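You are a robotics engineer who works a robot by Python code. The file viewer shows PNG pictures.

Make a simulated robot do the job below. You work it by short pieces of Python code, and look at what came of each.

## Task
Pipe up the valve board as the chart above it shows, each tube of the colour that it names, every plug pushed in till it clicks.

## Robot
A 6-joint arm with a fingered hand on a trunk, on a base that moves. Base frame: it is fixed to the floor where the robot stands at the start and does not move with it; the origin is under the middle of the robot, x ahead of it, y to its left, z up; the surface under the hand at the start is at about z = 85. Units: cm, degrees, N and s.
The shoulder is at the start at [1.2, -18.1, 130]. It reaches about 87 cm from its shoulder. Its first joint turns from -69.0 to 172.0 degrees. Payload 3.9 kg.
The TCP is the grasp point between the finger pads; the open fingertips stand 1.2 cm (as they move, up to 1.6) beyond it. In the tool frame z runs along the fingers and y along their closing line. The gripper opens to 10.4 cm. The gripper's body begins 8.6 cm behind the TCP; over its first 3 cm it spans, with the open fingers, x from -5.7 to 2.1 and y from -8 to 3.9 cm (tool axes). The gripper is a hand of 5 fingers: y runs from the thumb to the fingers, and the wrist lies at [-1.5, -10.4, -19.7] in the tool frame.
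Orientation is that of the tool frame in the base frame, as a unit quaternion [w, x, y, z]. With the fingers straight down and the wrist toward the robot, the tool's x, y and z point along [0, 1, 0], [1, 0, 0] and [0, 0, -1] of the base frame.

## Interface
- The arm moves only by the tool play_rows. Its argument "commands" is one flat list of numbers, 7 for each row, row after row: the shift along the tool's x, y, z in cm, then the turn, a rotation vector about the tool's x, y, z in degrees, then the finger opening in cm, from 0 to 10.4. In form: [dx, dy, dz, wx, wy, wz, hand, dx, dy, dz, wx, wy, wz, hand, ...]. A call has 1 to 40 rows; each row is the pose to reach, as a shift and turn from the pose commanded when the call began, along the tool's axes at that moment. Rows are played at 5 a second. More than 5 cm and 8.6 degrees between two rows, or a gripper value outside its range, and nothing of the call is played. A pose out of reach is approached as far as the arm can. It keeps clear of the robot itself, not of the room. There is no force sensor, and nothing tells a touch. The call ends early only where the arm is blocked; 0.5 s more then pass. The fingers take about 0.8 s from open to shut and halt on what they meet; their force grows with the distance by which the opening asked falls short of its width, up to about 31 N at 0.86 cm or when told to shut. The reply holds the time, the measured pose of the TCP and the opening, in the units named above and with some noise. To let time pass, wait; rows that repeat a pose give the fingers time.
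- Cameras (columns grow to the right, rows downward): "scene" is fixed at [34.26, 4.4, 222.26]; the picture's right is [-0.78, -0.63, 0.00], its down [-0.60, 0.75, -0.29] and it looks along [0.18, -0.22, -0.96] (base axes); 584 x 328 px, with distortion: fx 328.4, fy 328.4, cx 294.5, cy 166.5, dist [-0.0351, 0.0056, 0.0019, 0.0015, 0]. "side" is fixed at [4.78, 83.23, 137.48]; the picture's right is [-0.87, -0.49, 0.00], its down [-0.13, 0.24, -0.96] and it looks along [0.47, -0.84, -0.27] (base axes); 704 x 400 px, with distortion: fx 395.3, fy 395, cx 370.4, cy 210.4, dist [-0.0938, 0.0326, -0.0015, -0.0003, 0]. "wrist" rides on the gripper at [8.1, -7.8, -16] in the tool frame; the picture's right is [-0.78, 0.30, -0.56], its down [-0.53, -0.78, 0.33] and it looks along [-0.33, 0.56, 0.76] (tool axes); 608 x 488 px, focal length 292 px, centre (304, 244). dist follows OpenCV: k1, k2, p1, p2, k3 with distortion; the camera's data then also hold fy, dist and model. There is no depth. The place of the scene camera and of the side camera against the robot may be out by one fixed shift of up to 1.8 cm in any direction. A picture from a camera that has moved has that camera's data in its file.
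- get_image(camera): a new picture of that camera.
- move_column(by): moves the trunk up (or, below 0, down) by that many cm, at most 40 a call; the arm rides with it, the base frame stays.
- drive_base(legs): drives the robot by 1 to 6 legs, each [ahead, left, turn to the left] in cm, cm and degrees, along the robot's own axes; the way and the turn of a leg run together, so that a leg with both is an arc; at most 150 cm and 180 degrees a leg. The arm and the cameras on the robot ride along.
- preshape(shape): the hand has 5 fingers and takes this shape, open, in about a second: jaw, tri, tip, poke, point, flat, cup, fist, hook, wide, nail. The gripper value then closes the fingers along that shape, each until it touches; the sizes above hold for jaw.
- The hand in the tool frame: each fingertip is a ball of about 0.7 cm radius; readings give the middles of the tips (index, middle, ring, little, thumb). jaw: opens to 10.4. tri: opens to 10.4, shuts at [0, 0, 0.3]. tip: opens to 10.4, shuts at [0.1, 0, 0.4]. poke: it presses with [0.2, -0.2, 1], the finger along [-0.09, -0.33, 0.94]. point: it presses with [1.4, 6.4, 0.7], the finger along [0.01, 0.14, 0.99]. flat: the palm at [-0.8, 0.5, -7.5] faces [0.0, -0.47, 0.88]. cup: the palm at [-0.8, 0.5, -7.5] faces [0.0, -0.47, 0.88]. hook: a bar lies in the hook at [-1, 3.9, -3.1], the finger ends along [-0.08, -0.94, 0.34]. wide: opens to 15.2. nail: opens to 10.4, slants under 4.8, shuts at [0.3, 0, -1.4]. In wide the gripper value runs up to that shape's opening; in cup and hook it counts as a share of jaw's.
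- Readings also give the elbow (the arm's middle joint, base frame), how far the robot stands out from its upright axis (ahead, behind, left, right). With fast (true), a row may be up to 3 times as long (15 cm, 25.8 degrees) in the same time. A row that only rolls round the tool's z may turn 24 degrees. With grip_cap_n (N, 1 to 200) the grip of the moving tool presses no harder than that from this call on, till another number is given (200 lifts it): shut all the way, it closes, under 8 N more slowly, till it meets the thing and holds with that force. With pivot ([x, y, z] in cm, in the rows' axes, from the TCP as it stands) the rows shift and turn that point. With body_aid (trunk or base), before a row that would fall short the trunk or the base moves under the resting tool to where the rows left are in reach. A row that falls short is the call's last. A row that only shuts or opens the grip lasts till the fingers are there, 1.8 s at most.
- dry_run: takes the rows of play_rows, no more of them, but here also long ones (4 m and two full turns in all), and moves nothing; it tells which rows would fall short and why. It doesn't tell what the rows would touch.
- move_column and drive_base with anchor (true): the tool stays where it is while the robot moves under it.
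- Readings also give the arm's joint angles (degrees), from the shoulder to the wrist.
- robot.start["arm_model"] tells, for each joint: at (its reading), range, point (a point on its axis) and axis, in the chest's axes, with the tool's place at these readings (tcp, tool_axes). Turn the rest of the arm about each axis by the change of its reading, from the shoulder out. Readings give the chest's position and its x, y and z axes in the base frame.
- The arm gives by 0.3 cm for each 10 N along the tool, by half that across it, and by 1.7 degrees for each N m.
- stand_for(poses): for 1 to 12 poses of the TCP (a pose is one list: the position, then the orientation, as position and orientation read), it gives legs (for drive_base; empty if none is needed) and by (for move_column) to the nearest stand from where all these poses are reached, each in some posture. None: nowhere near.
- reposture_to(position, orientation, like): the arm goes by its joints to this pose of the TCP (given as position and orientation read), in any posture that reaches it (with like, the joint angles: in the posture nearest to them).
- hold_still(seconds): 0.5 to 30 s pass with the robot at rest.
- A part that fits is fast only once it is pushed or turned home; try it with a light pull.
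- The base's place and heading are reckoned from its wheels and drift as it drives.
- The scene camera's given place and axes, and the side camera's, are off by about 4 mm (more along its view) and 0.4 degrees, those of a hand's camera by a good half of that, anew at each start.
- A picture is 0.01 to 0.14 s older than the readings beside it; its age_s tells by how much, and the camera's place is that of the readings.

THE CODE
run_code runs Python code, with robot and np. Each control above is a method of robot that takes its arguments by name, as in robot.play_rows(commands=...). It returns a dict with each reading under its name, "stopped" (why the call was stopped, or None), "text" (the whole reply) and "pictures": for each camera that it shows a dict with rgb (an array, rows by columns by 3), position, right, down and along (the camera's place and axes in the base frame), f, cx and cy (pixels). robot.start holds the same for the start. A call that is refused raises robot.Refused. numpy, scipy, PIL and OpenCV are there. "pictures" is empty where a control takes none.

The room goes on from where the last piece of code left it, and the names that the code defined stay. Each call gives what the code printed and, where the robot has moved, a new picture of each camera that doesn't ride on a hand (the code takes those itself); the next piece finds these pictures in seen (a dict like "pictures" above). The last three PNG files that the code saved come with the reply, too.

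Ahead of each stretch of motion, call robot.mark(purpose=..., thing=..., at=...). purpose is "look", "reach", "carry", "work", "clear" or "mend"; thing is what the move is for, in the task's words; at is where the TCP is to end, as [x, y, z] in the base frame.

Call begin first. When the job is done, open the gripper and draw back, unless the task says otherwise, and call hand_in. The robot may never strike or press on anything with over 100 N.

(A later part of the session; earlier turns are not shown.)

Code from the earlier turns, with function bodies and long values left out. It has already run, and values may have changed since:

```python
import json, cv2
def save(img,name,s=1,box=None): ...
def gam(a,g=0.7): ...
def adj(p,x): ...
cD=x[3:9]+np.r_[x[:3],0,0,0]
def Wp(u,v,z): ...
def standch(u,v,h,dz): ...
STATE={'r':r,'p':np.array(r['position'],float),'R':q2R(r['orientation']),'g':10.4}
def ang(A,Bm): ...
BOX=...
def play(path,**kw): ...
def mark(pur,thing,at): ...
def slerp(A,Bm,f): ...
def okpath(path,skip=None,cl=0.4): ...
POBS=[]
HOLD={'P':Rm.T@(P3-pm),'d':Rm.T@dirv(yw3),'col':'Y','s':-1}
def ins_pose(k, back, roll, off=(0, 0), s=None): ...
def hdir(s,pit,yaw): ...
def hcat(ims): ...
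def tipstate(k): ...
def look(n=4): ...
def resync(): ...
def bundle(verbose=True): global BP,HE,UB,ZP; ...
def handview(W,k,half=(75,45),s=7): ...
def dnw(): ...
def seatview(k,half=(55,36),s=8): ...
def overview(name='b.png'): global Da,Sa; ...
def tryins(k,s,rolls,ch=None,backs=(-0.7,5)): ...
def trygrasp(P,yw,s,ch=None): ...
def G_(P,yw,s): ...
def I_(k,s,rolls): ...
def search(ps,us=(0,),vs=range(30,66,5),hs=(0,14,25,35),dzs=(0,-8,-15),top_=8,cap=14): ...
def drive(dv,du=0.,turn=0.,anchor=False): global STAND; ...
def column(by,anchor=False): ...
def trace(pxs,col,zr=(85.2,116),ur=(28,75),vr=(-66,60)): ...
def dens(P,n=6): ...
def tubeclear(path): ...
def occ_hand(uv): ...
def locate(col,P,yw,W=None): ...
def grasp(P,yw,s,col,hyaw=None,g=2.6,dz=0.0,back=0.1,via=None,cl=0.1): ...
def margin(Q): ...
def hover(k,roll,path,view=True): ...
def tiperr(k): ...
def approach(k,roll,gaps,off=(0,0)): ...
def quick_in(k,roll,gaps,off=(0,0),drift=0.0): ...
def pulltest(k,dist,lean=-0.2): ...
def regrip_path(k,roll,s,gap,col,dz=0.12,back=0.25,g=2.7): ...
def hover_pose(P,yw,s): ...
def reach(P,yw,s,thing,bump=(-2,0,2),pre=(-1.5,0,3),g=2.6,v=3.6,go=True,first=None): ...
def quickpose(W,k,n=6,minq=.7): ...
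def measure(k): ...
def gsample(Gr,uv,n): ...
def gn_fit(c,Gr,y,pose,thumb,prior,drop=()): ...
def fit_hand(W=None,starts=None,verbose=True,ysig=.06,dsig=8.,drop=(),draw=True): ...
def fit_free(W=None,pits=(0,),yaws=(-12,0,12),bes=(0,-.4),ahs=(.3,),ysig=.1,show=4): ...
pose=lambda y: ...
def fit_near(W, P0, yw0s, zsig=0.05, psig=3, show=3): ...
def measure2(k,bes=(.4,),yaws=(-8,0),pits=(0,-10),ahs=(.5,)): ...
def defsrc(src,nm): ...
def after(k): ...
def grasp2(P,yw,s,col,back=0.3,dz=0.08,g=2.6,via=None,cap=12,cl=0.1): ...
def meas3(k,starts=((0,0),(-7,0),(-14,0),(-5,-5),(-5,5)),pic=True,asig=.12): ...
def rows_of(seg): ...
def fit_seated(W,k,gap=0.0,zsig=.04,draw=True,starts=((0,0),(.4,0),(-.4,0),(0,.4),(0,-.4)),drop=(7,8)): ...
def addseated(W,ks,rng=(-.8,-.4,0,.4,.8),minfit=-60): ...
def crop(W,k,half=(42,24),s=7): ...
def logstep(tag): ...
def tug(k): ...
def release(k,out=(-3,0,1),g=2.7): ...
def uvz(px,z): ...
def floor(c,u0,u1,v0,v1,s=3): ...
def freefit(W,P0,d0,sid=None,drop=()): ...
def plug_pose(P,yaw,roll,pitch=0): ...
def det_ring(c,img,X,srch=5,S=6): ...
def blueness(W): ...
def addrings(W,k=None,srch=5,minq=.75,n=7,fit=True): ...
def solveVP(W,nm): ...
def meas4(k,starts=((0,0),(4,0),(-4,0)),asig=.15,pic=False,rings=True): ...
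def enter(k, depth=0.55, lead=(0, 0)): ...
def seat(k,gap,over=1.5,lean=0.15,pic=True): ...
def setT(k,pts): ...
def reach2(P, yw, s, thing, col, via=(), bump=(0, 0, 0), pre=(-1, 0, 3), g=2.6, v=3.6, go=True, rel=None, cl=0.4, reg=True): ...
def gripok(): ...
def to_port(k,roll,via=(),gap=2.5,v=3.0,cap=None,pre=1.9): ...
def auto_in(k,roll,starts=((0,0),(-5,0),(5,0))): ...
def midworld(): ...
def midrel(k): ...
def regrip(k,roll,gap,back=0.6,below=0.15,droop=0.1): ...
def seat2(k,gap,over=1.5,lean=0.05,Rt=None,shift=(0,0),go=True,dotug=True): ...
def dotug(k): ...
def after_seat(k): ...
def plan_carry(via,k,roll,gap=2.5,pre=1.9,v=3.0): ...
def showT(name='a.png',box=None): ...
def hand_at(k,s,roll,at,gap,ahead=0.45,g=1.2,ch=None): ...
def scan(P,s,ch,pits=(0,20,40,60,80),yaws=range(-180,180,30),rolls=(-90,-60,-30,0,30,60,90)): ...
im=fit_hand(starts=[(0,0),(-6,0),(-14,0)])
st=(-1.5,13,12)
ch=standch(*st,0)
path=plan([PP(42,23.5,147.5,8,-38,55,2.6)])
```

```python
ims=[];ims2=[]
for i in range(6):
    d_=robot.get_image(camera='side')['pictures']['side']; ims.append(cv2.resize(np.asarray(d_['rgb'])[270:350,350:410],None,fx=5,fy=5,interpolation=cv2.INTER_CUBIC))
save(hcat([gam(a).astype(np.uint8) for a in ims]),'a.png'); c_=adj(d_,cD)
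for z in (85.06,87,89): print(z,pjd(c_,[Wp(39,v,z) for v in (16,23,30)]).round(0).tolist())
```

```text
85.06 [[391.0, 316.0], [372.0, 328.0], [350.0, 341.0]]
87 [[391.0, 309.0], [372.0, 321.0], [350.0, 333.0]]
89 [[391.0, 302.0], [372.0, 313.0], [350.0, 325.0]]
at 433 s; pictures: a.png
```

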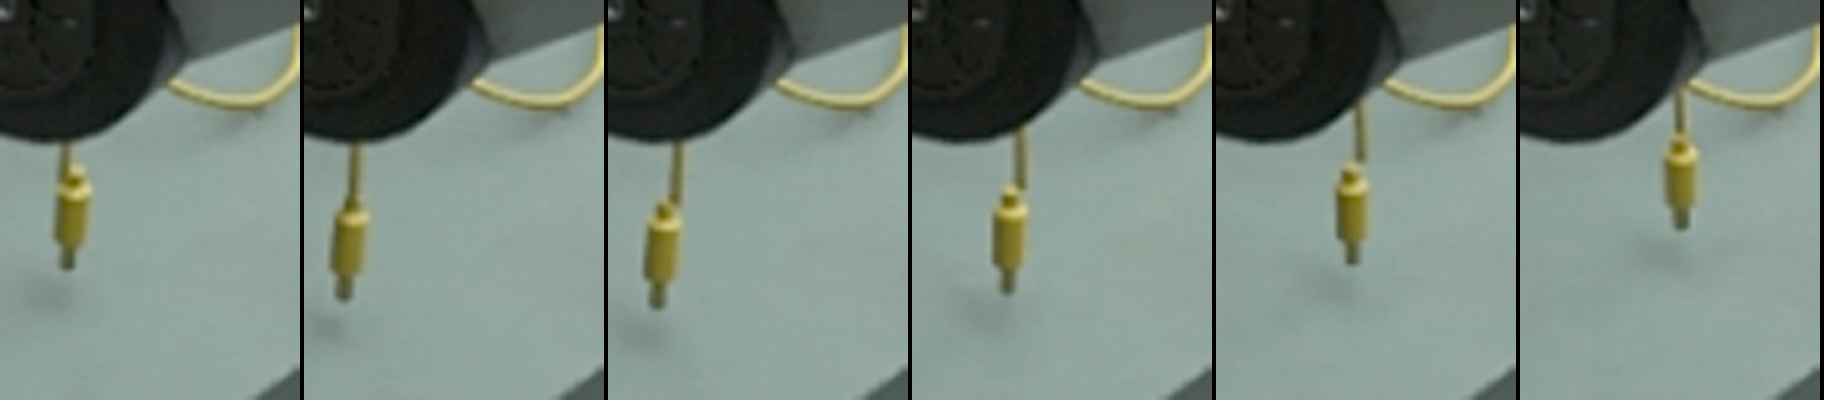

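```python
resync(); path=plan([PP(41,18,145,5,-36,55,2.2)]); play(path)
dl=drive_delta(-1.5,13,12); print(dl); drive(*dl); overview(); showT('c.png',box=((230,100,450,298),(300,60,540,360)),s=4,keys=['none'])
```

```text
tubes {'Y1': (33.8, 'w6', 5), 'Y2': (48.7, 'ldip', 5), 'R': (57.2, 'ldip', 5), 'Y4': (56.5, 'lpip', 5), 'B3': (52.6, 'lpip', 5)}
rows 6 ikerr 0.00 margin 21 maxdq 4 clear (19.8, 'fore', 'table', 4) q [48, 10, 117, -69, -80, 90]
True [[42.0, 24.0, 148.0], [42.0, 19.0, 146.0]]
t 438.0 uvz [ 41.59  15.95 144.68] err [-0.13 -0.09 -0.07] (reply [-0.2   0.27 -0.09] ) rot 0.4 grip 0.91 tips [0.5, 1.05, -1.39] [0.34, -1.43, -1.56] q [48, 8, 118, -71, -80, 89] 
(np.float64(-35.667508980444424), np.float64(6.732373268891614), np.float64(-0.20000000000000107))
drove [-1.7  12.71  0.  ] -2.1 tcp [ 48.08 -20.67 144.51]
at 442 s; pictures: scene, side, b.png, c.png
```

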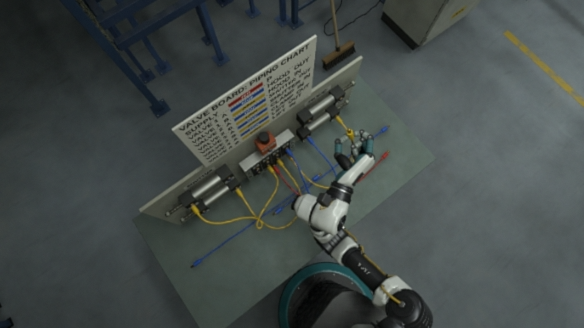

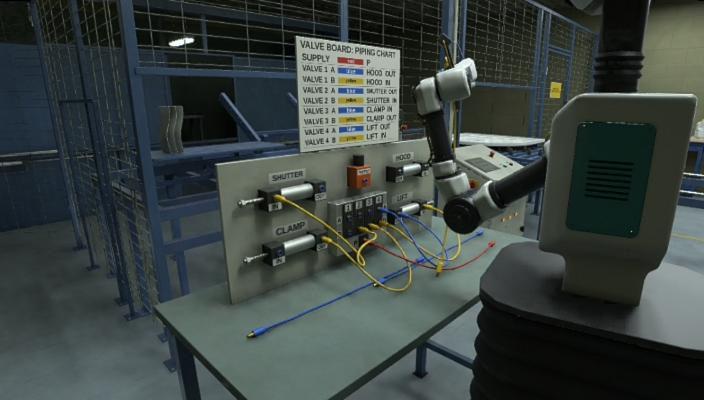

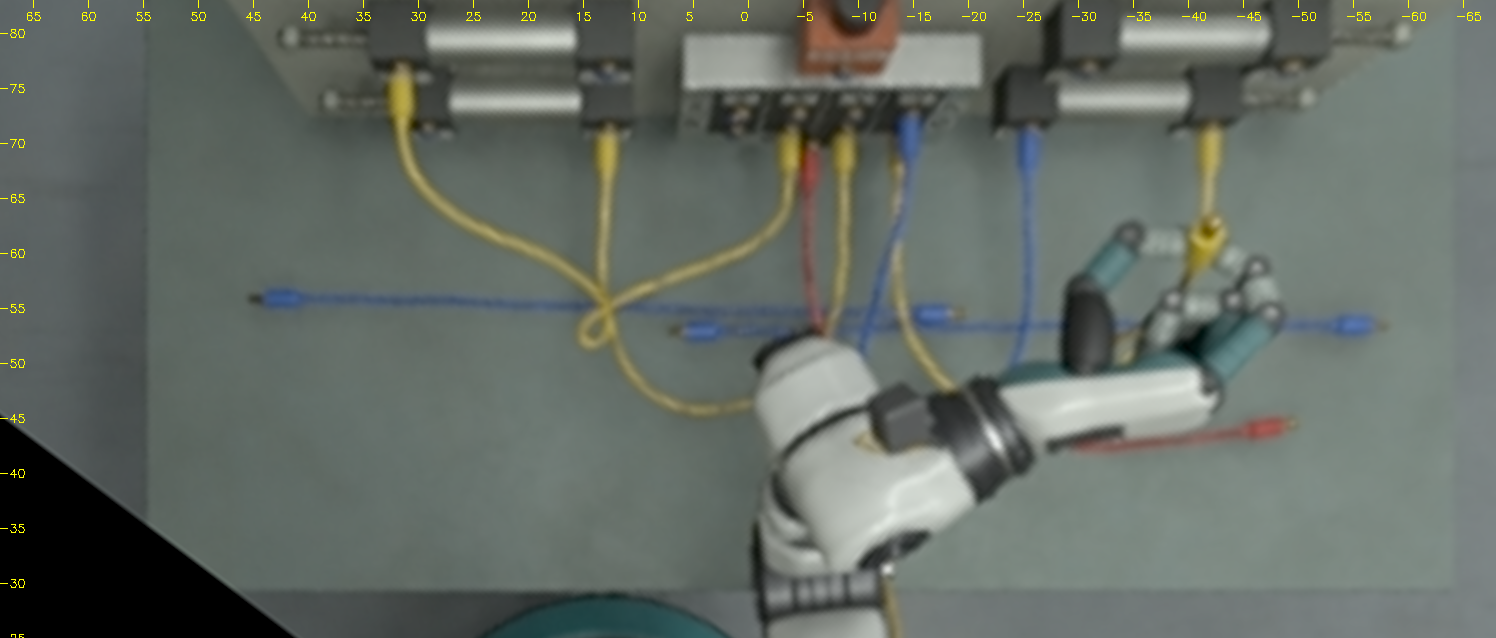

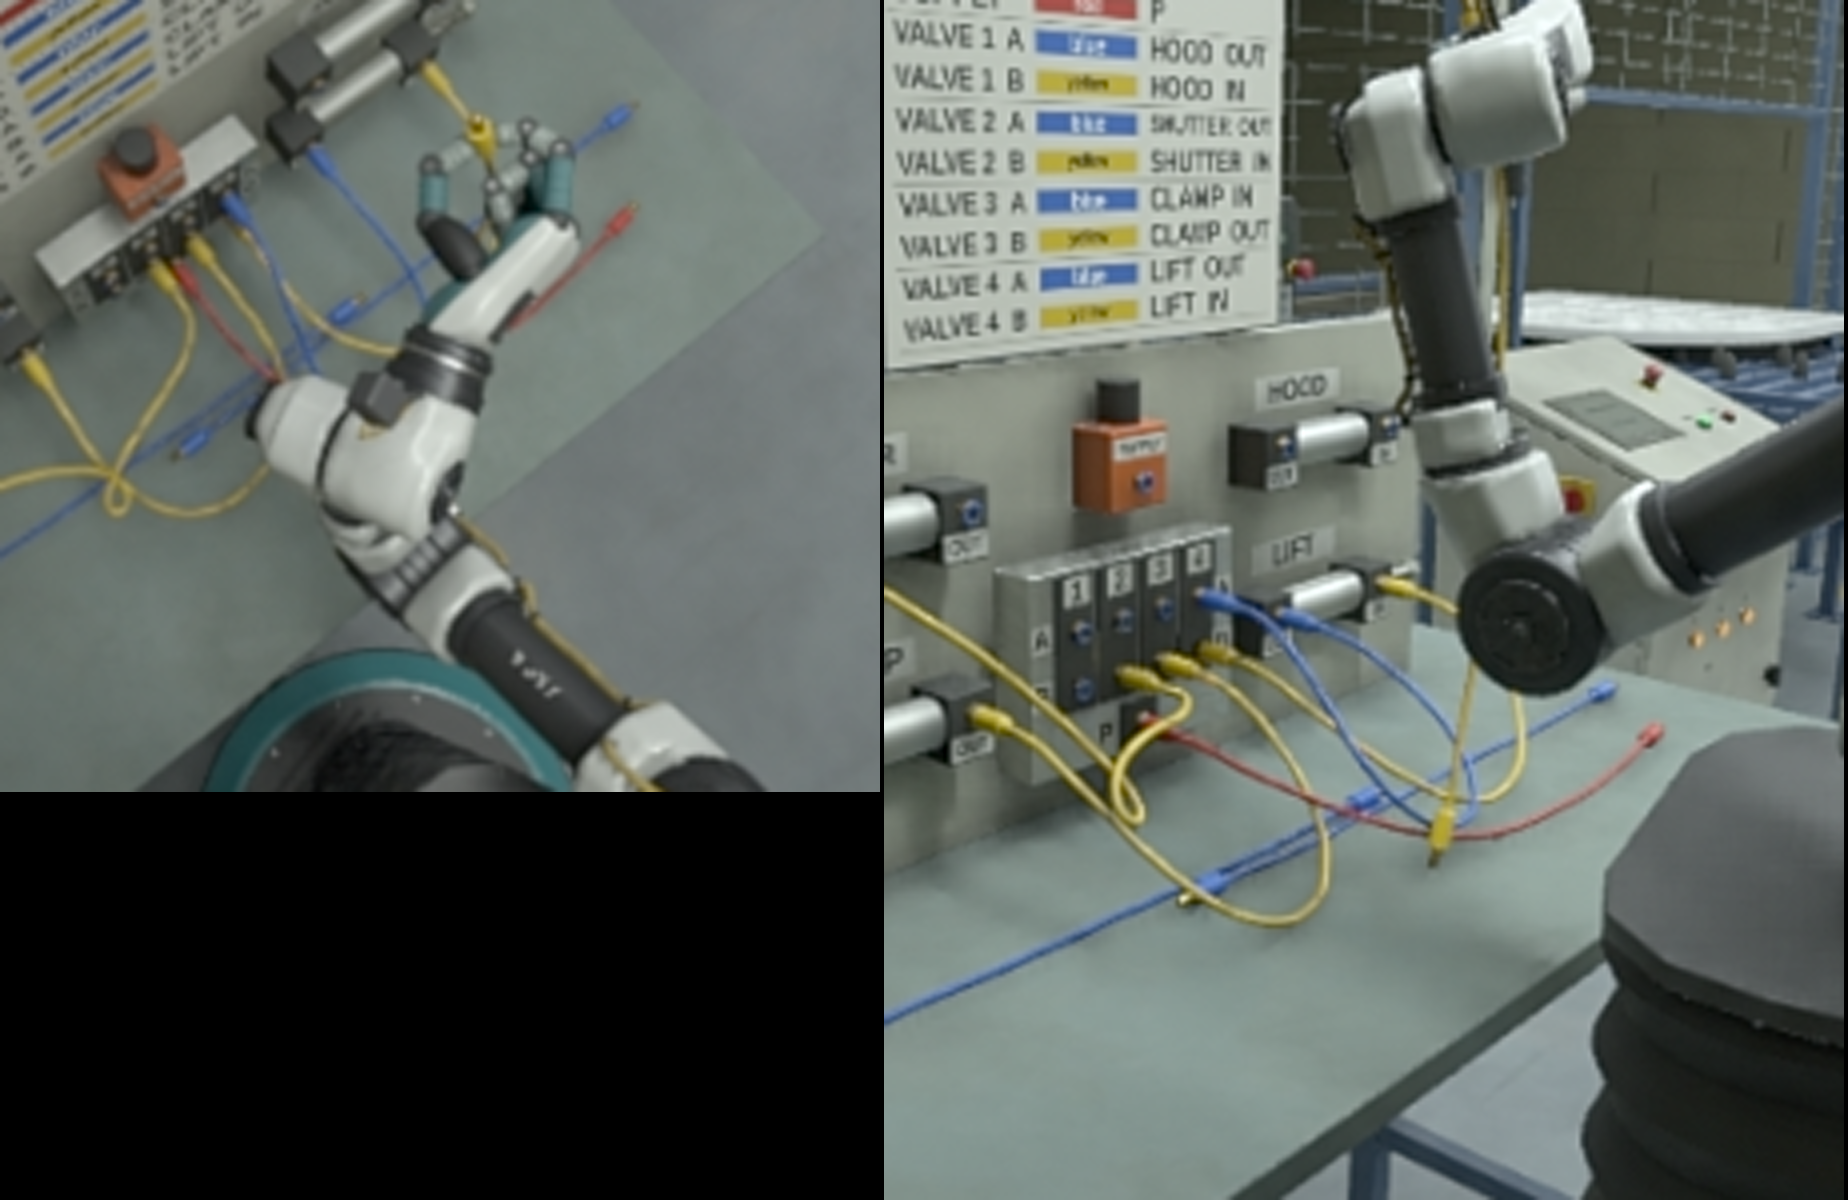

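```python
k='HOI'; ROLL=-30; resync(); HOLD['d']=hdir(1,-6,-1)
via=[PP(47,-26,136,3,-34,48),PP(49,-34,125,0,-32,32),PP(55,-37,116,0,-30,12)]
path=plan_carry(via,k,ROLL,gap=3.1); qs(path)
```

```text
tubes {'Y1': (19.5, 'w6', 18), 'Y2': (17.4, 'w6', 19), 'R': (21.9, 'w6', 19), 'Y4': (13.0, 'tip', 19), 'B3': (12.0, 'w6', 19)}
rows 20 ikerr 0.17 margin 10 maxdq 15 clear (4.8, 'itip', 'ho', 19) q [36, 32, 71, -39, -82, 88]
True [[47.0, -20.0, 145.0], [47.0, -24.0, 140.0], [47.0, -29.0, 133.0], [48.0, -34.0, 126.0], [52.0, -37.0, 119.0], [59.0, -39.0, 114.0], [62.0, -39.0, 113.0]]
[[47, 10, 118, -69, -81, 90], [42, 17, 120, -64, -85, 93], [30, 31, 124, -53, -92, 101], [17, 46, 124, -41, -99, 114], [1, 64, 123, -26, -104, 133], [-8, 72, 119, -16, -102, 141], [6, 53, 107, -24, -93, 117], [20, 42, 93, -30, -88, 98], [33, 34, 76, -37, -84, 88], [36, 32, 71, -39, -82, 88]]
at 442 s; pictures: scene, side
```

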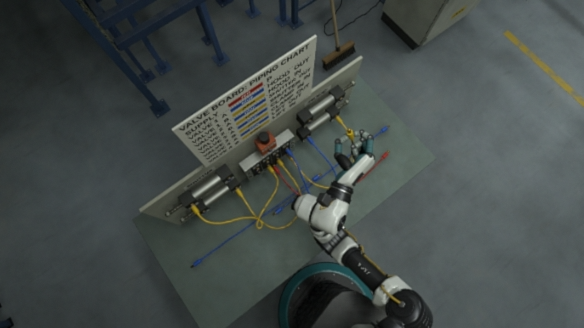

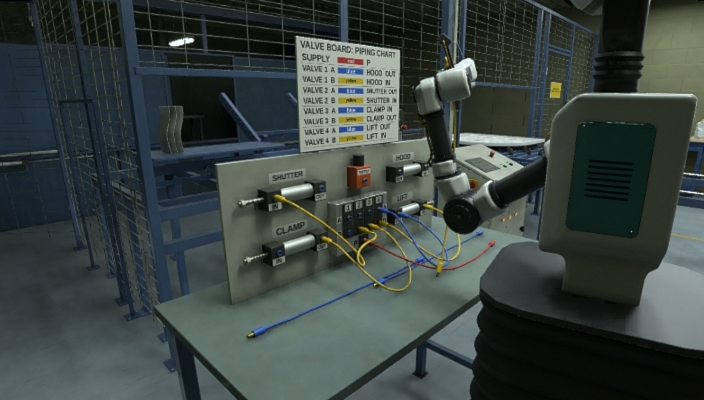

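```python
via=[PP(49.5,-26,136,-8,-36,48),PP(52,-34,125,-12,-34,32),PP(56.5,-37,116,-5,-31,12)]
path=plan_carry(via,k,ROLL,gap=3.1); qs(path)
if to_port(k,ROLL,via,gap=3.1,cap=22):
    W=look(6); nm=addrings(W,srch=12,minq=.85)
    if any(o[0]==nm for o in POBS): bundle()
    print(meas4(k,pic=True,starts=((0,0),(5,0),(-5,0),(-10,0)))); print(tiperr(k),gripok()); save(gam(W['rgb']).astype(np.uint8),'c.png'); overview()
```

```text
tubes {'Y1': (19.5, 'w6', 18), 'Y2': (17.4, 'w6', 19), 'R': (21.9, 'w6', 19), 'Y4': (13.0, 'tip', 19), 'B3': (12.0, 'w6', 19)}
rows 20 ikerr 0.01 margin 19 maxdq 7 clear (4.8, 'itip', 'ho', 19) q [36, 32, 71, -39, -82, 88]
True [[47.0, -20.0, 145.0], [48.0, -24.0, 140.0], [49.0, -29.0, 134.0], [51.0, -34.0, 127.0], [54.0, -37.0, 119.0], [59.0, -39.0, 114.0], [62.0, -39.0, 113.0]]
[[47, 10, 117, -69, -81, 90], [43, 15, 116, -69, -83, 95], [36, 23, 112, -67, -88, 102], [30, 30, 109, -62, -93, 107], [25, 36, 105, -55, -95, 111], [21, 39, 101, -48, -95, 112], [19, 40, 96, -39, -91, 108], [24, 38, 87, -36, -87, 97], [33, 33, 75, -37, -84, 88], [36, 32, 71, -39, -82, 88]]
tubes {'Y1': (19.5, 'w6', 18), 'Y2': (17.4, 'w6', 19), 'R': (21.9, 'w6', 19), 'Y4': (13.0, 'tip', 19), 'B3': (12.0, 'w6', 19)}
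rows 20 ikerr 0.01 margin 19 maxdq 7 clear (4.8, 'itip', 'ho', 19) q [36, 32, 71, -39, -82, 88]
t 446.4 uvz [ 61.31 -39.77 111.6 ] err [-0.12 -0.32  0.17] (reply [-0.08 -0.18 -0.  ] ) rot 0.2 grip 0.92 tips [0.29, 1.11, -1.42] [0.39, -1.43, -1.55] q [36, 32, 72, -40, -83, 87] 
W80 HOI(8.3,-5.5 q0.88 n97)
rms 0.72 HE [-0.13  0.1   0.22 -0.2  -0.14 -0.08] sd [0.03 0.02 0.04 0.03 0.03 0.04] board [  0.25  67.34  -4.63   4.61 101.52  97.05  92.34 112.18  17.5   32.51  97.63 112.63   0.04] SO [1.82, 1.99, 0.35] ZP 85.88 lastVP [-0.01  0.01 -0.    0.    0.    0.  ] viewrms [1.0, 1.8, 1.3, 0.1]
W80 
  VP [-0.01  0.01 -0.    0.    0.    0.  ] rms 0.0
  fit -84.6 [ 0.8  -0.07 -1.29] pitch -20.4 yaw 0.4 |  fit -81.8 [ 0.76  0.   -1.16] pitch -1.0 yaw 8.1 | below tips 0.14 ahead 0.48
tip rel port (in,left,up) [-1.38  0.81  0.92] gap face-mouth 3.03 dir yaw 5.3 pitch 13.1
[-1.38  0.81  0.92]
(array([-1.38,  0.81,  0.92]), np.float64(14.254025789010932)) True
at 447 s; pictures: scene, side, a.png, c.png, b.png
```

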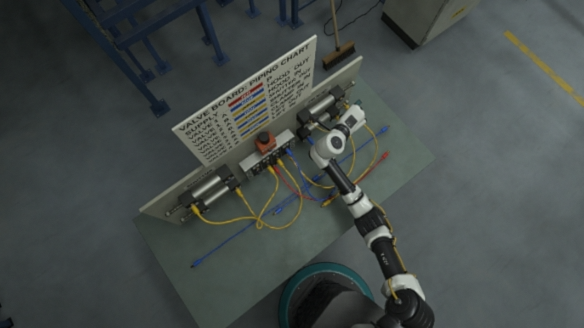

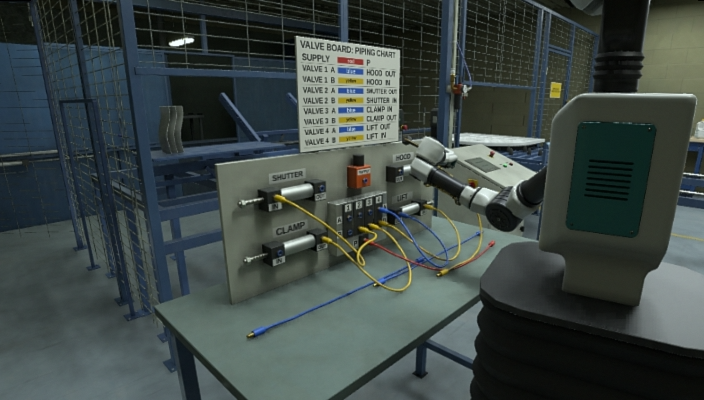

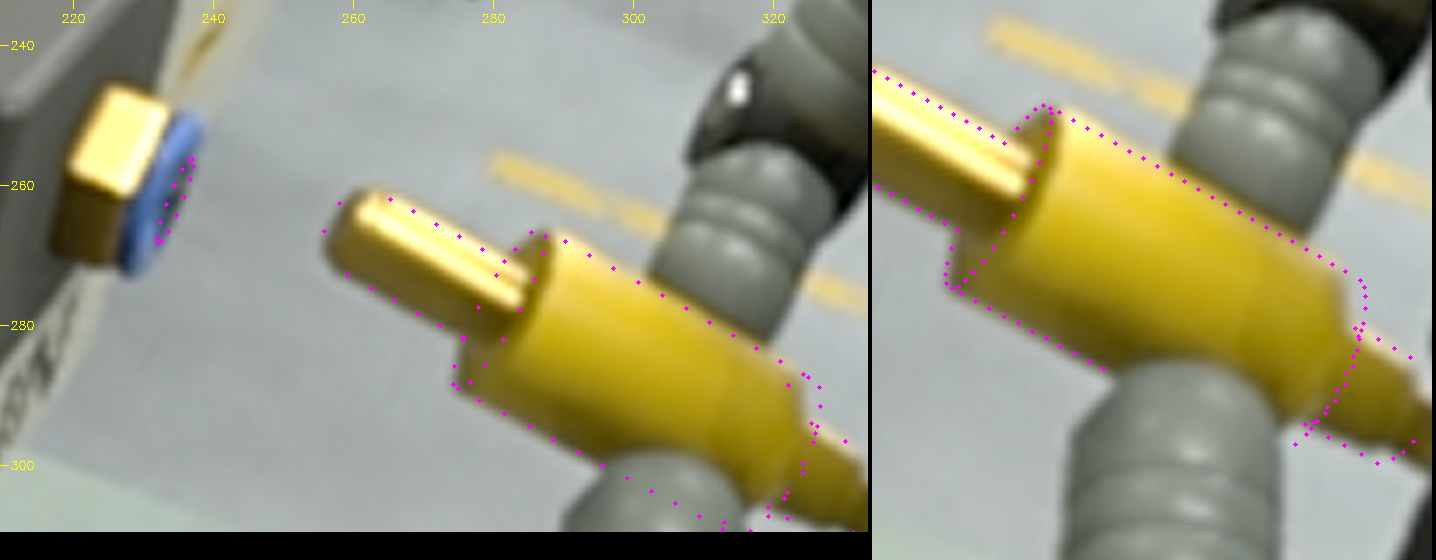

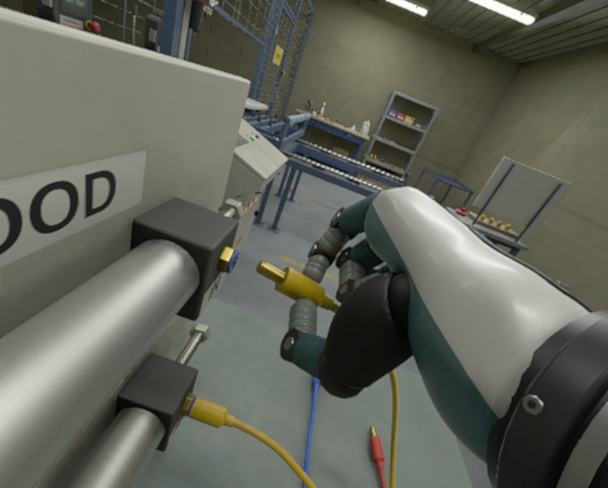

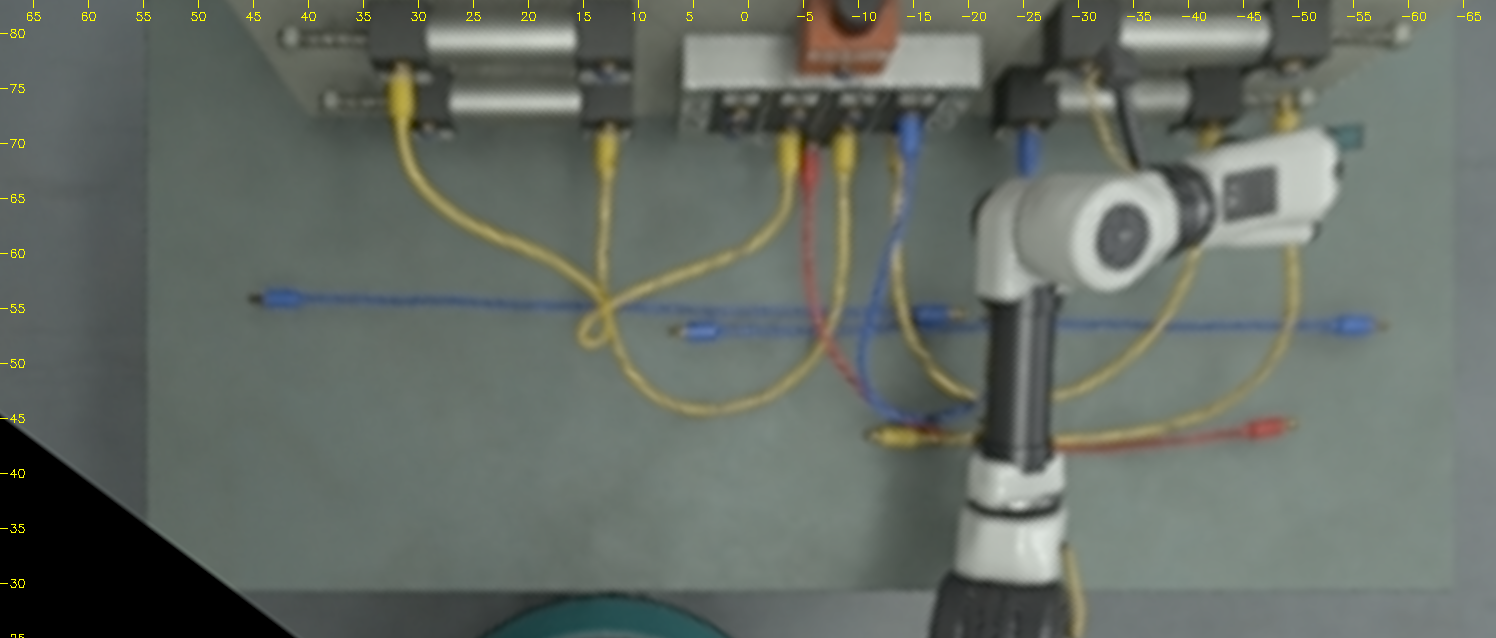

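```python
resync(); sv_d=HOLD['d'].copy()
for ws in ([PP(53,-42,114.5,2,-30,2),PP(44,-49,116,0,-30,8)],[PP(53,-42,115,-5,-32,4),PP(43,-48,118,-15,-35,12)],[PP(53,-42,115,-5,-35,0),PP(43,-48,117,-20,-42,5)]):
    path=plan(ws); qs(path)
```

```text
tubes {'Y1': (19.2, 'w6', 0), 'Y2': (17.2, 'w6', 0), 'R': (21.7, 'w6', 0), 'Y4': (13.3, 'tip', 0), 'B3': (11.8, 'w6', 0)}
rows 11 ikerr 13.53 margin 9 maxdq 15 clear (4.4, 'itip', 'HOI', 0) q [-6, 59, 111, -13, -106, 111]
dry: would fall short: row 6, 7, 8, 9, 10, 11 (row 6: the arm can't take that pose from this posture; short by 1.9 cm and 1.0 degrees; the last pose is in reach with the trunk moved by -35.0 cm; with body_aid the robot looks for a place from which the rows are in reach)
fingertips at the last pose, as no
False [[63.0, -37.0, 113.0], [57.0, -40.0, 114.0], [50.0, -45.0, 115.0], [45.0, -49.0, 116.0]]
Traceback (most recent call last):
  File "code258", line 3, in <module>
    path=plan(ws); qs(path)
                   ~~^^^^^^
TypeError: 'NoneType' object is not iterable
at 447 s; pictures: scene, side
```

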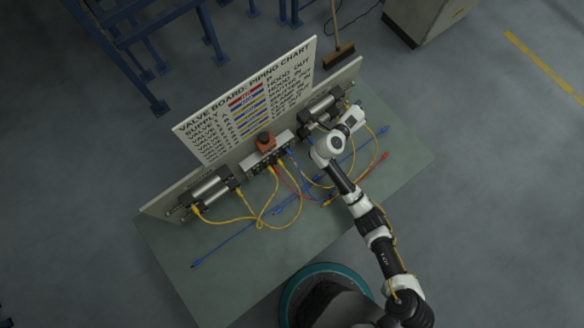

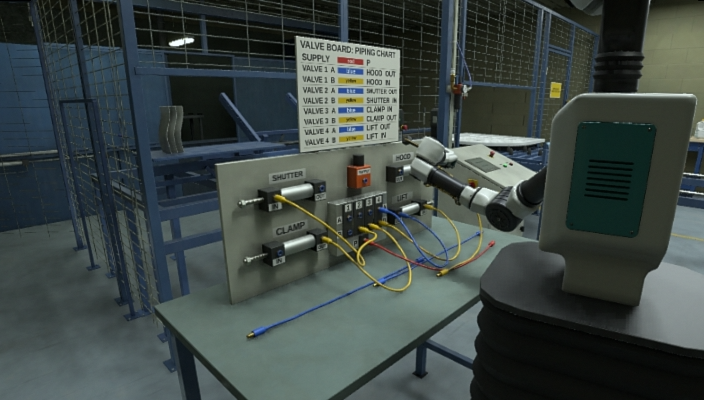

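```python
print(HOLD)
for roll in (-30,-20,-10,0,8):
    for at,gap in ((8,2.3),(8,0.8),(8,-.2),(16,-.2)): hand_at('HOI',1,roll,at,gap)
print(BOX['chart'],BOX['board'])
```

```text
{'P': array([ 0.8 , -0.07, -1.29]), 'd': array([0.99, 0.01, 0.13]), 'col': 'Y', 's': 1, 'fit': np.float64(-84.55578749760669), 'ah': np.float64(0.6166234825972134)}
HOI 1 roll -30 at 8 gap 2.3 m 21 (0.8, 'cam', 'board') {}
HOI 1 roll -30 at 8 gap 0.8 m 17 (-0.7, 'cam', 'board') {}
HOI 1 roll -30 at 8 gap -0.2 m 14 (-1.7, 'cam', 'board') {}
HOI 1 roll -30 at 16 gap -0.2 m 20 (0.7, 'cam', 'chart') {}
HOI 1 roll -20 at 8 gap 2.3 m 21 (0.8, 'cam', 'chart') {}
HOI 1 roll -20 at 8 gap 0.8 m 17 (-0.7, 'cam', 'chart') {}
HOI 1 roll -20 at 8 gap -0.2 m 14 (-1.7, 'cam', 'chart') {}
HOI 1 roll -20 at 16 gap -0.2 m 20 (0.7, 'cam', 'chart') {}
HOI 1 roll -10 at 8 gap 2.3 m 20 (1.5, 'cam', 'chart') {}
HOI 1 roll -10 at 8 gap 0.8 m 16 (0.4, 'cam', 'chart') {}
HOI 1 roll -10 at 8 gap -0.2 m 12 (-0.1, 'cam', 'chart') {}
HOI 1 roll -10 at 16 gap -0.2 m 20 (1.3, 'cam', 'chart') {}
HOI 1 roll 0 at 8 gap 2.3 m 18 (3.5, 'cam', 'chart') {}
HOI 1 roll 0 at 8 gap 0.8 m 13 (2.3, 'tip', 'ho') {}
HOI 1 roll 0 at 8 gap -0.2 m 9 (1.3, 'tip', 'ho') {}
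HOI 1 roll 0 at 16 gap -0.2 m 18 (1.3, 'itip', 'ho') {}
HOI 1 roll 8 at 8 gap 2.3 m 16 (3.8, 'tip', 'ho') {}
HOI 1 roll 8 at 8 gap 0.8 m 10 (2.3, 'tip', 'ho') {}
HOI 1 roll 8 at 8 gap -0.2 m 5 (1.3, 'tip', 'ho') {}
HOI 1 roll 8 at 16 gap -0.2 m 16 (1.3, 'itip', 'ho') {}
((72.3, 75), (-24, 15), (122, 155)) ((72.3, 75), (-50, 40.3), (85, 123))
at 447 s; pictures: none, as the robot has not moved
```

```python
bad={'W%d'%i for i in range(67,79)}
POBS[:]=[o for o in POBS if o[0] not in bad]
W=STATE['W']; W80=[o[1] for o in POBS if o[0]=='W80'][0]
ims=addseated(W80,['LII'],minfit=-55); bundle()
W=look(6); nm=addrings(W,k,srch=5,minq=.8,n=6); solveVP(W,nm); im=fit_hand(W,starts=[(0,0),(-3,0),(3,0)],dsig=4); tipstate(k)
ROLL=-2; resync(); pv,Rv=ins_pose(k,2.5,ROLL); p0,R0=STATE['p'],STATE['R']; Pm=HOLD['P']
a0=p0+R0@Pm; a1=pv+Rv@Pm; n=6; rows=[]
for i in range(1,n+1):
    f=(1-np.cos(np.pi*i/n))/2; R=slerp(R0,Rv,f); rows.append((a0+(a1-a0)*f-R@Pm,R,0))
print(ang(R0,Rv)); ok=okpath(rows,k); save(hcat([im[60:620,60:620]]+ims),'a.png')
```

```text
LII fit -80 [ 0.05  0.08 -0.  ] [ 1.54 -0.32]
rms 0.53 HE [-0.13  0.04  0.21  0.01 -0.12 -0.13] sd [0.03 0.02 0.04 0.04 0.03 0.04] board [  0.14  67.36  -4.64   4.61 101.52  97.02  92.31 112.22  17.52  32.54  97.63 112.65   0.04] SO [1.74, 1.81, 0.33] ZP 85.86 lastVP [-0.03  0.06  0.02  0.   -0.02  0.04] viewrms [0.5, 0.3, 0.8, 0.3]
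W81 HOI(0.0,-1.2 q0.92 n86)
  VP [ 0.    0.06 -0.    0.02  0.    0.01] rms 0.2
  fit -91.0 [ 0.85 -0.13 -1.39] pitch -25.7 yaw -2.0 |  fit -86.9 [ 0.81 -0.09 -1.31] pitch -22.5 yaw -0.4 | below tips 0.07 ahead 0.52
tip rel port (in,left,up) [-1.46  1.05  1.08] gap face-mouth 3.06 dir yaw 10.1 pitch 16.1
34.194361938564434
rows 6 ikerr 0.01 margin 13 maxdq 8 clear (1.7, 'cam', 'chart', 3) q [64, 32, 42, -24, -96, 72]
at 447 s; pictures: scene, side, a.png
```

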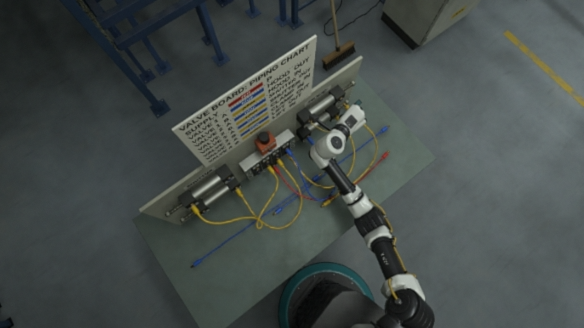

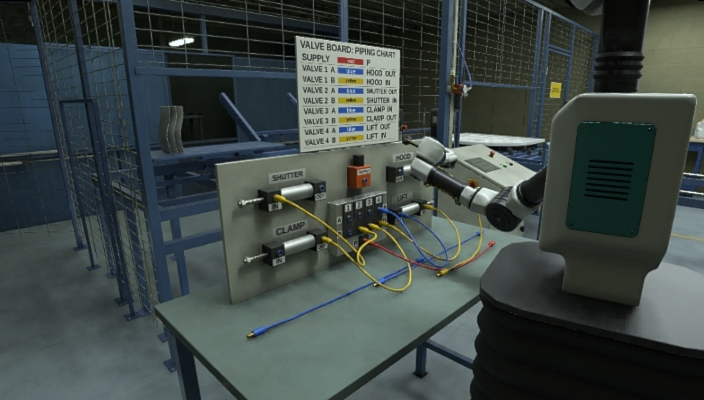

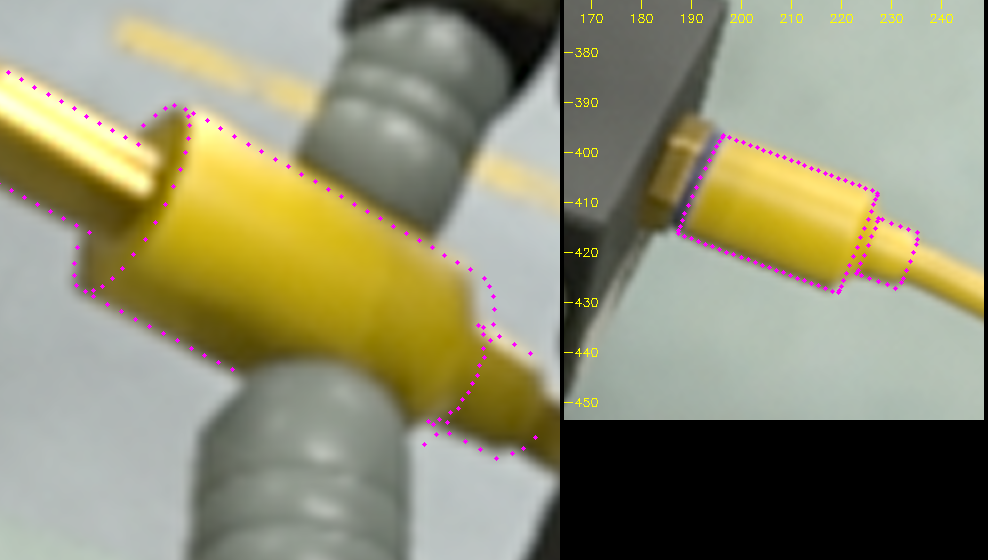

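```python
HOLD['d']=hdir(1,-23.5,-1.2); resync(); pv,Rv=ins_pose(k,2.45,ROLL); p0,R0=STATE['p'],STATE['R']; Pm=HOLD['P']
a0=p0+R0@Pm; a1=pv+Rv@Pm; n=7; rows=[]
for i in range(1,n+1):
    f=(1-np.cos(np.pi*i/n))/2; R=slerp(R0,Rv,f); rows.append((a0+(a1-a0)*f-R@Pm,R,0))
if okpath(rows,k):
    mark('carry','yellow plug to HOOD IN',pv); play(rows,grip_cap_n=31)
    W=look(8); nm=addrings(W,k,srch=6,minq=.8,n=6); ims=addseated(W,['LII','LIO'],rng=(-.3,0,.3),minfit=-60); bundle()
    im=fit_hand(W,starts=[(0,0),(-4,0),(-8,0),(4,0)],dsig=4); tipstate(k); save(hcat([handview(W,k,(62,38),7),im[60:620,60:620]]),'a.png'); save(hcat([gam(W['rgb']).astype(np.uint8),sidezoom(k,n=12)]),'c.png')
```

```text
rows 7 ikerr 0.00 margin 16 maxdq 6 clear (2.1, 'cam', 'chart', 4) q [61, 33, 47, -21, -96, 72]
t 448.6 uvz [ 61.54 -39.28 111.13] err [ 0.18  0.24 -0.08] (reply [ 0.15  0.3  -0.08] ) rot 0.2 grip 0.91 tips [0.23, 1.14, -1.36] [0.39, -1.43, -1.55] q [61, 32, 48, -22, -98, 72] 
W82 
LII fit -70 [ 0.06  0.15 -0.01] [2.02 0.05]
rms 0.53 HE [-0.13  0.04  0.21  0.01 -0.12 -0.13] sd [0.03 0.02 0.04 0.04 0.03 0.04] board [  0.14  67.35  -4.64   4.61 101.53  97.03  92.32 112.23  17.52  32.54  97.64 112.66   0.04] SO [1.71, 1.77, 0.32] ZP 85.87 lastVP [ 0.05 -0.05  0.03 -0.03 -0.03 -0.  ] viewrms [0.8, 0.3, 0.3, 0.3]
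  fit -100.2 [ 0.78 -0.08 -1.32] pitch -25.8 yaw -0.7 |  fit -100.1 [ 0.77 -0.07 -1.31] pitch -25.5 yaw -0.5 | below tips 0.12 ahead 0.47
tip rel port (in,left,up) [-0.7   0.04 -0.01] gap face-mouth 2.39 dir yaw -0.4 pitch 2.4
at 449 s; pictures: scene, side, a.png, c.png
```

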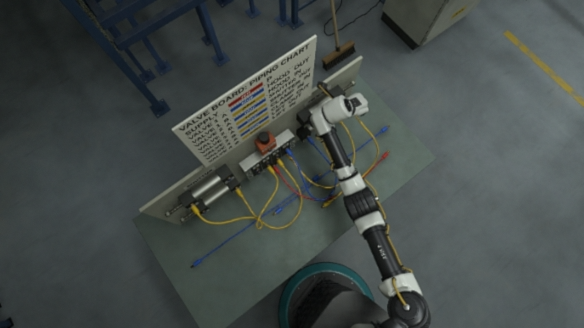

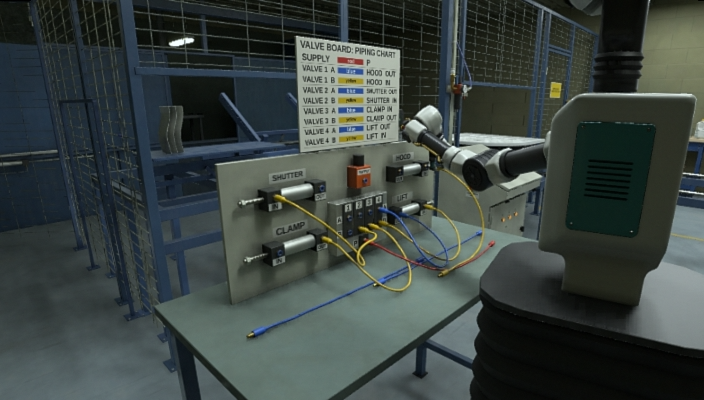

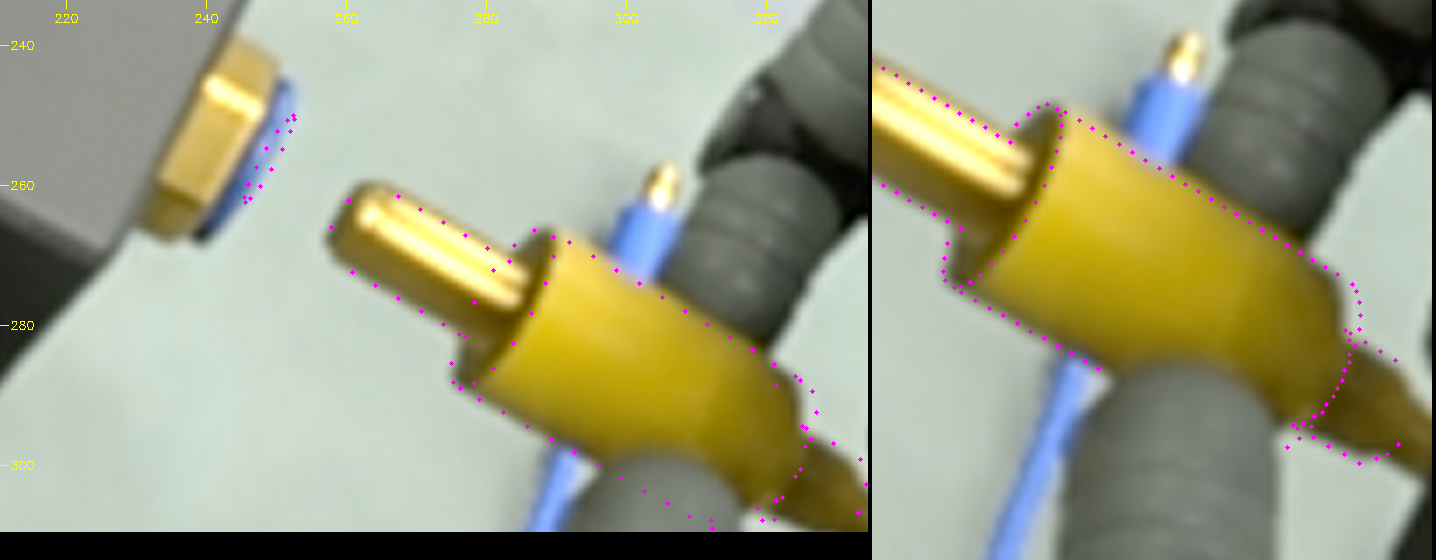

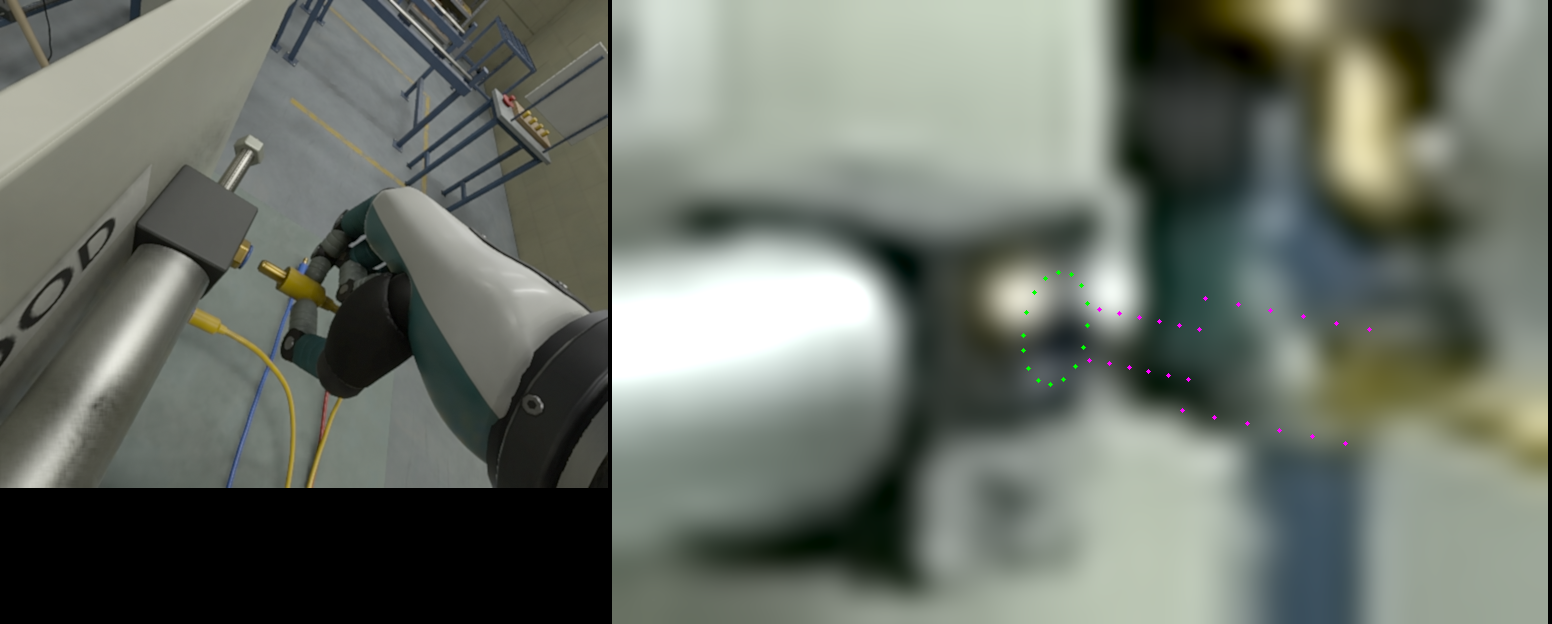

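```python
mark('work','plug into HOOD IN',ins_pose(k,0,ROLL)[0]); enter(k,0.5,lead=(0.0,0.0)); state1(k,dsig=3,rings=False,asig=.3)
```

```text
t 450.0 uvz [ 62.64 -39.23 111.11] err [-0.07  0.18 -0.06] (reply [-0.01  0.2  -0.08] ) rot 0.2 grip 0.91 tips [0.23, 1.14, -1.36] [0.39, -1.43, -1.55] q [64, 31, 42, -24, -94, 73] 
  fit -98.3 [ 0.74 -0.06 -1.31] pitch -23.8 yaw -0.0 | below tips 0.11 ahead 0.44
tip rel port (in,left,up) [ 0.4   0.11 -0.19] gap face-mouth 1.30 dir yaw -1.2 pitch 0.3
('in', 62.83, -0.04, 0.01) [-3.11  0.28 -0.1 ]
at 450 s; pictures: scene, side, a.png
```

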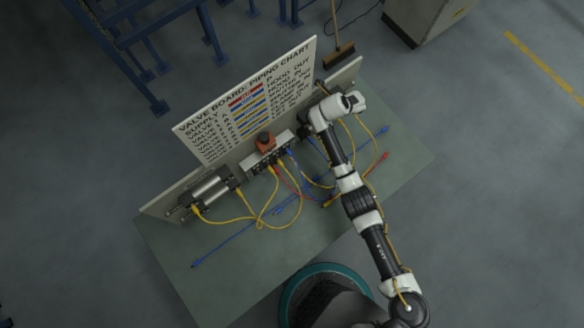

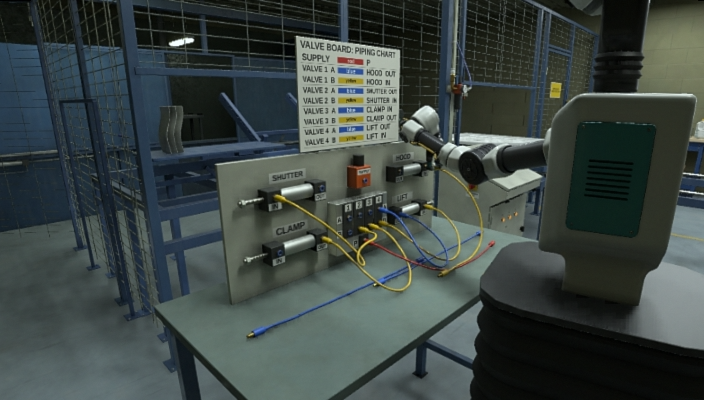

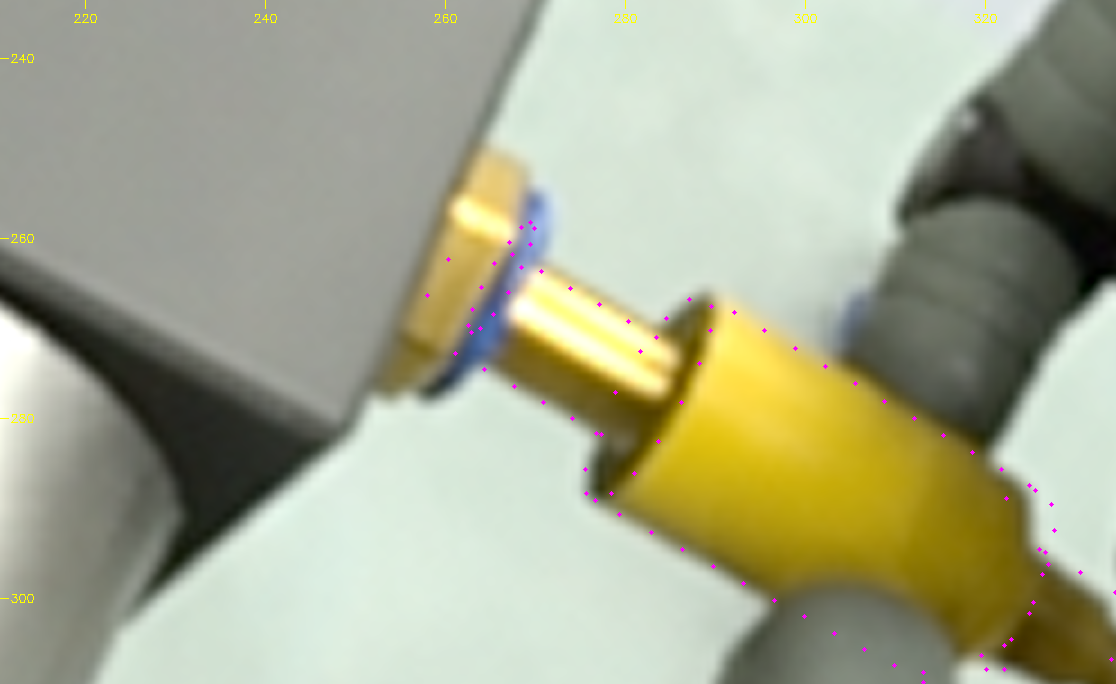

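```python
defsrc('''
def goin(k,dist,pivot=0.,shift=(0,0),n=2):
    p0,R0=STATE['p'],STATE['R']; ft=np.array(STATE['r']['fingertips']); mid=(ft[0]+ft[4])/2; G=p0+R0@mid; ub=odir(UB); sh=shift[0]*odir(VB)+shift[1]*Z
    rows=[(p0+(dist*ub+sh)*(i+1)/n,R0,0) for i in range(n)]; m=int(np.ceil(abs(pivot)/3.0))
    for i in range(m):
        R=R0@rod(np.array([0,1.,0]),np.radians(HOLD['s']*pivot*(i+1)/m)); rows.append((G+dist*ub+sh-R@mid,R,0))
    e,mm,w,q=check(rows,k)
    if w[0]<-0.3 or e>.1: return False
    pit,yw=hangles(HOLD['s'],HOLD['d']); HOLD['d']=hdir(HOLD['s'],pit+pivot,yw); return play(rows,grip_cap_n=31)
def seat3(k,gap,centre=(0,0),r=0.17,pre=0.6,top=1.12,go=True):
    # gap: pin left (plus any load already on, subtracted by the caller); push to the catch, then wiggle while the load rises
    p0,R0=STATE['p'],STATE['R']; ub=odir(UB); vb=odir(VB); c=centre[0]*vb+centre[1]*Z; s1=gap-0.6+pre; n=max(1,int(np.ceil(s1/0.36))); rows=[(p0+(s1*ub+c)*(i+1)/n,R0,0) for i in range(n)]
    for i,(a,b) in enumerate([(1,0),(0,1),(-1,0),(0,-1),(.6,0),(0,0)]): rows.append((p0+(s1+(top-pre)*(i+1)/6)*ub+c+r*(a*vb+b*Z),R0,0))
    e,mm,w,q=check([(p-max(0,(p-p0)@ub-gap-0.15)*ub,R,g) for p,R,g in rows],k)
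    if not go or w[0]<-0.3 or e>.1: return False
    mark('work','press the plug home in '+NAMES[k],ins_pose(k,0,ROLL)[0]); play(rows,grip_cap_n=31); L=logstep('press'); print(L[:4],'tips rel port',midrel(k)); SEAT[k]=(L,); save(crop(L[4],k,(50,36),9),'a.png'); return True
''','seat3')
if goin(k,0.5,pivot=10,shift=(-0.05,0.05)): state1(k,dsig=3,rings=False,asig=.3)
```

```text
rows 6 ikerr 0.00 margin 10 maxdq 5 clear (2.2, 'tip', 'ho', 1) q [56, 34, 54, -17, -92, 79]
t 452.0 uvz [ 63.59 -39.42 111.03] err [ 0.13  0.04 -0.18] (reply [ 0.05  0.17 -0.13] ) rot 0.3 grip 0.75 tips [0.38, 0.98, -1.34] [0.22, -1.34, -1.59] q [56, 33, 55, -17, -93, 79] 
  fit -86.2 [ 0.75 -0.11 -1.36] pitch -14.2 yaw -1.5 | below tips -0.00 ahead 0.47
tip rel port (in,left,up) [ 1.12  0.05 -0.12] gap face-mouth 0.58 dir yaw 0.2 pitch 0.5
('in', 63.59, 0.09, 0.0101) [-2.42  0.12 -0.16]
at 452 s; pictures: scene, side, a.png
```

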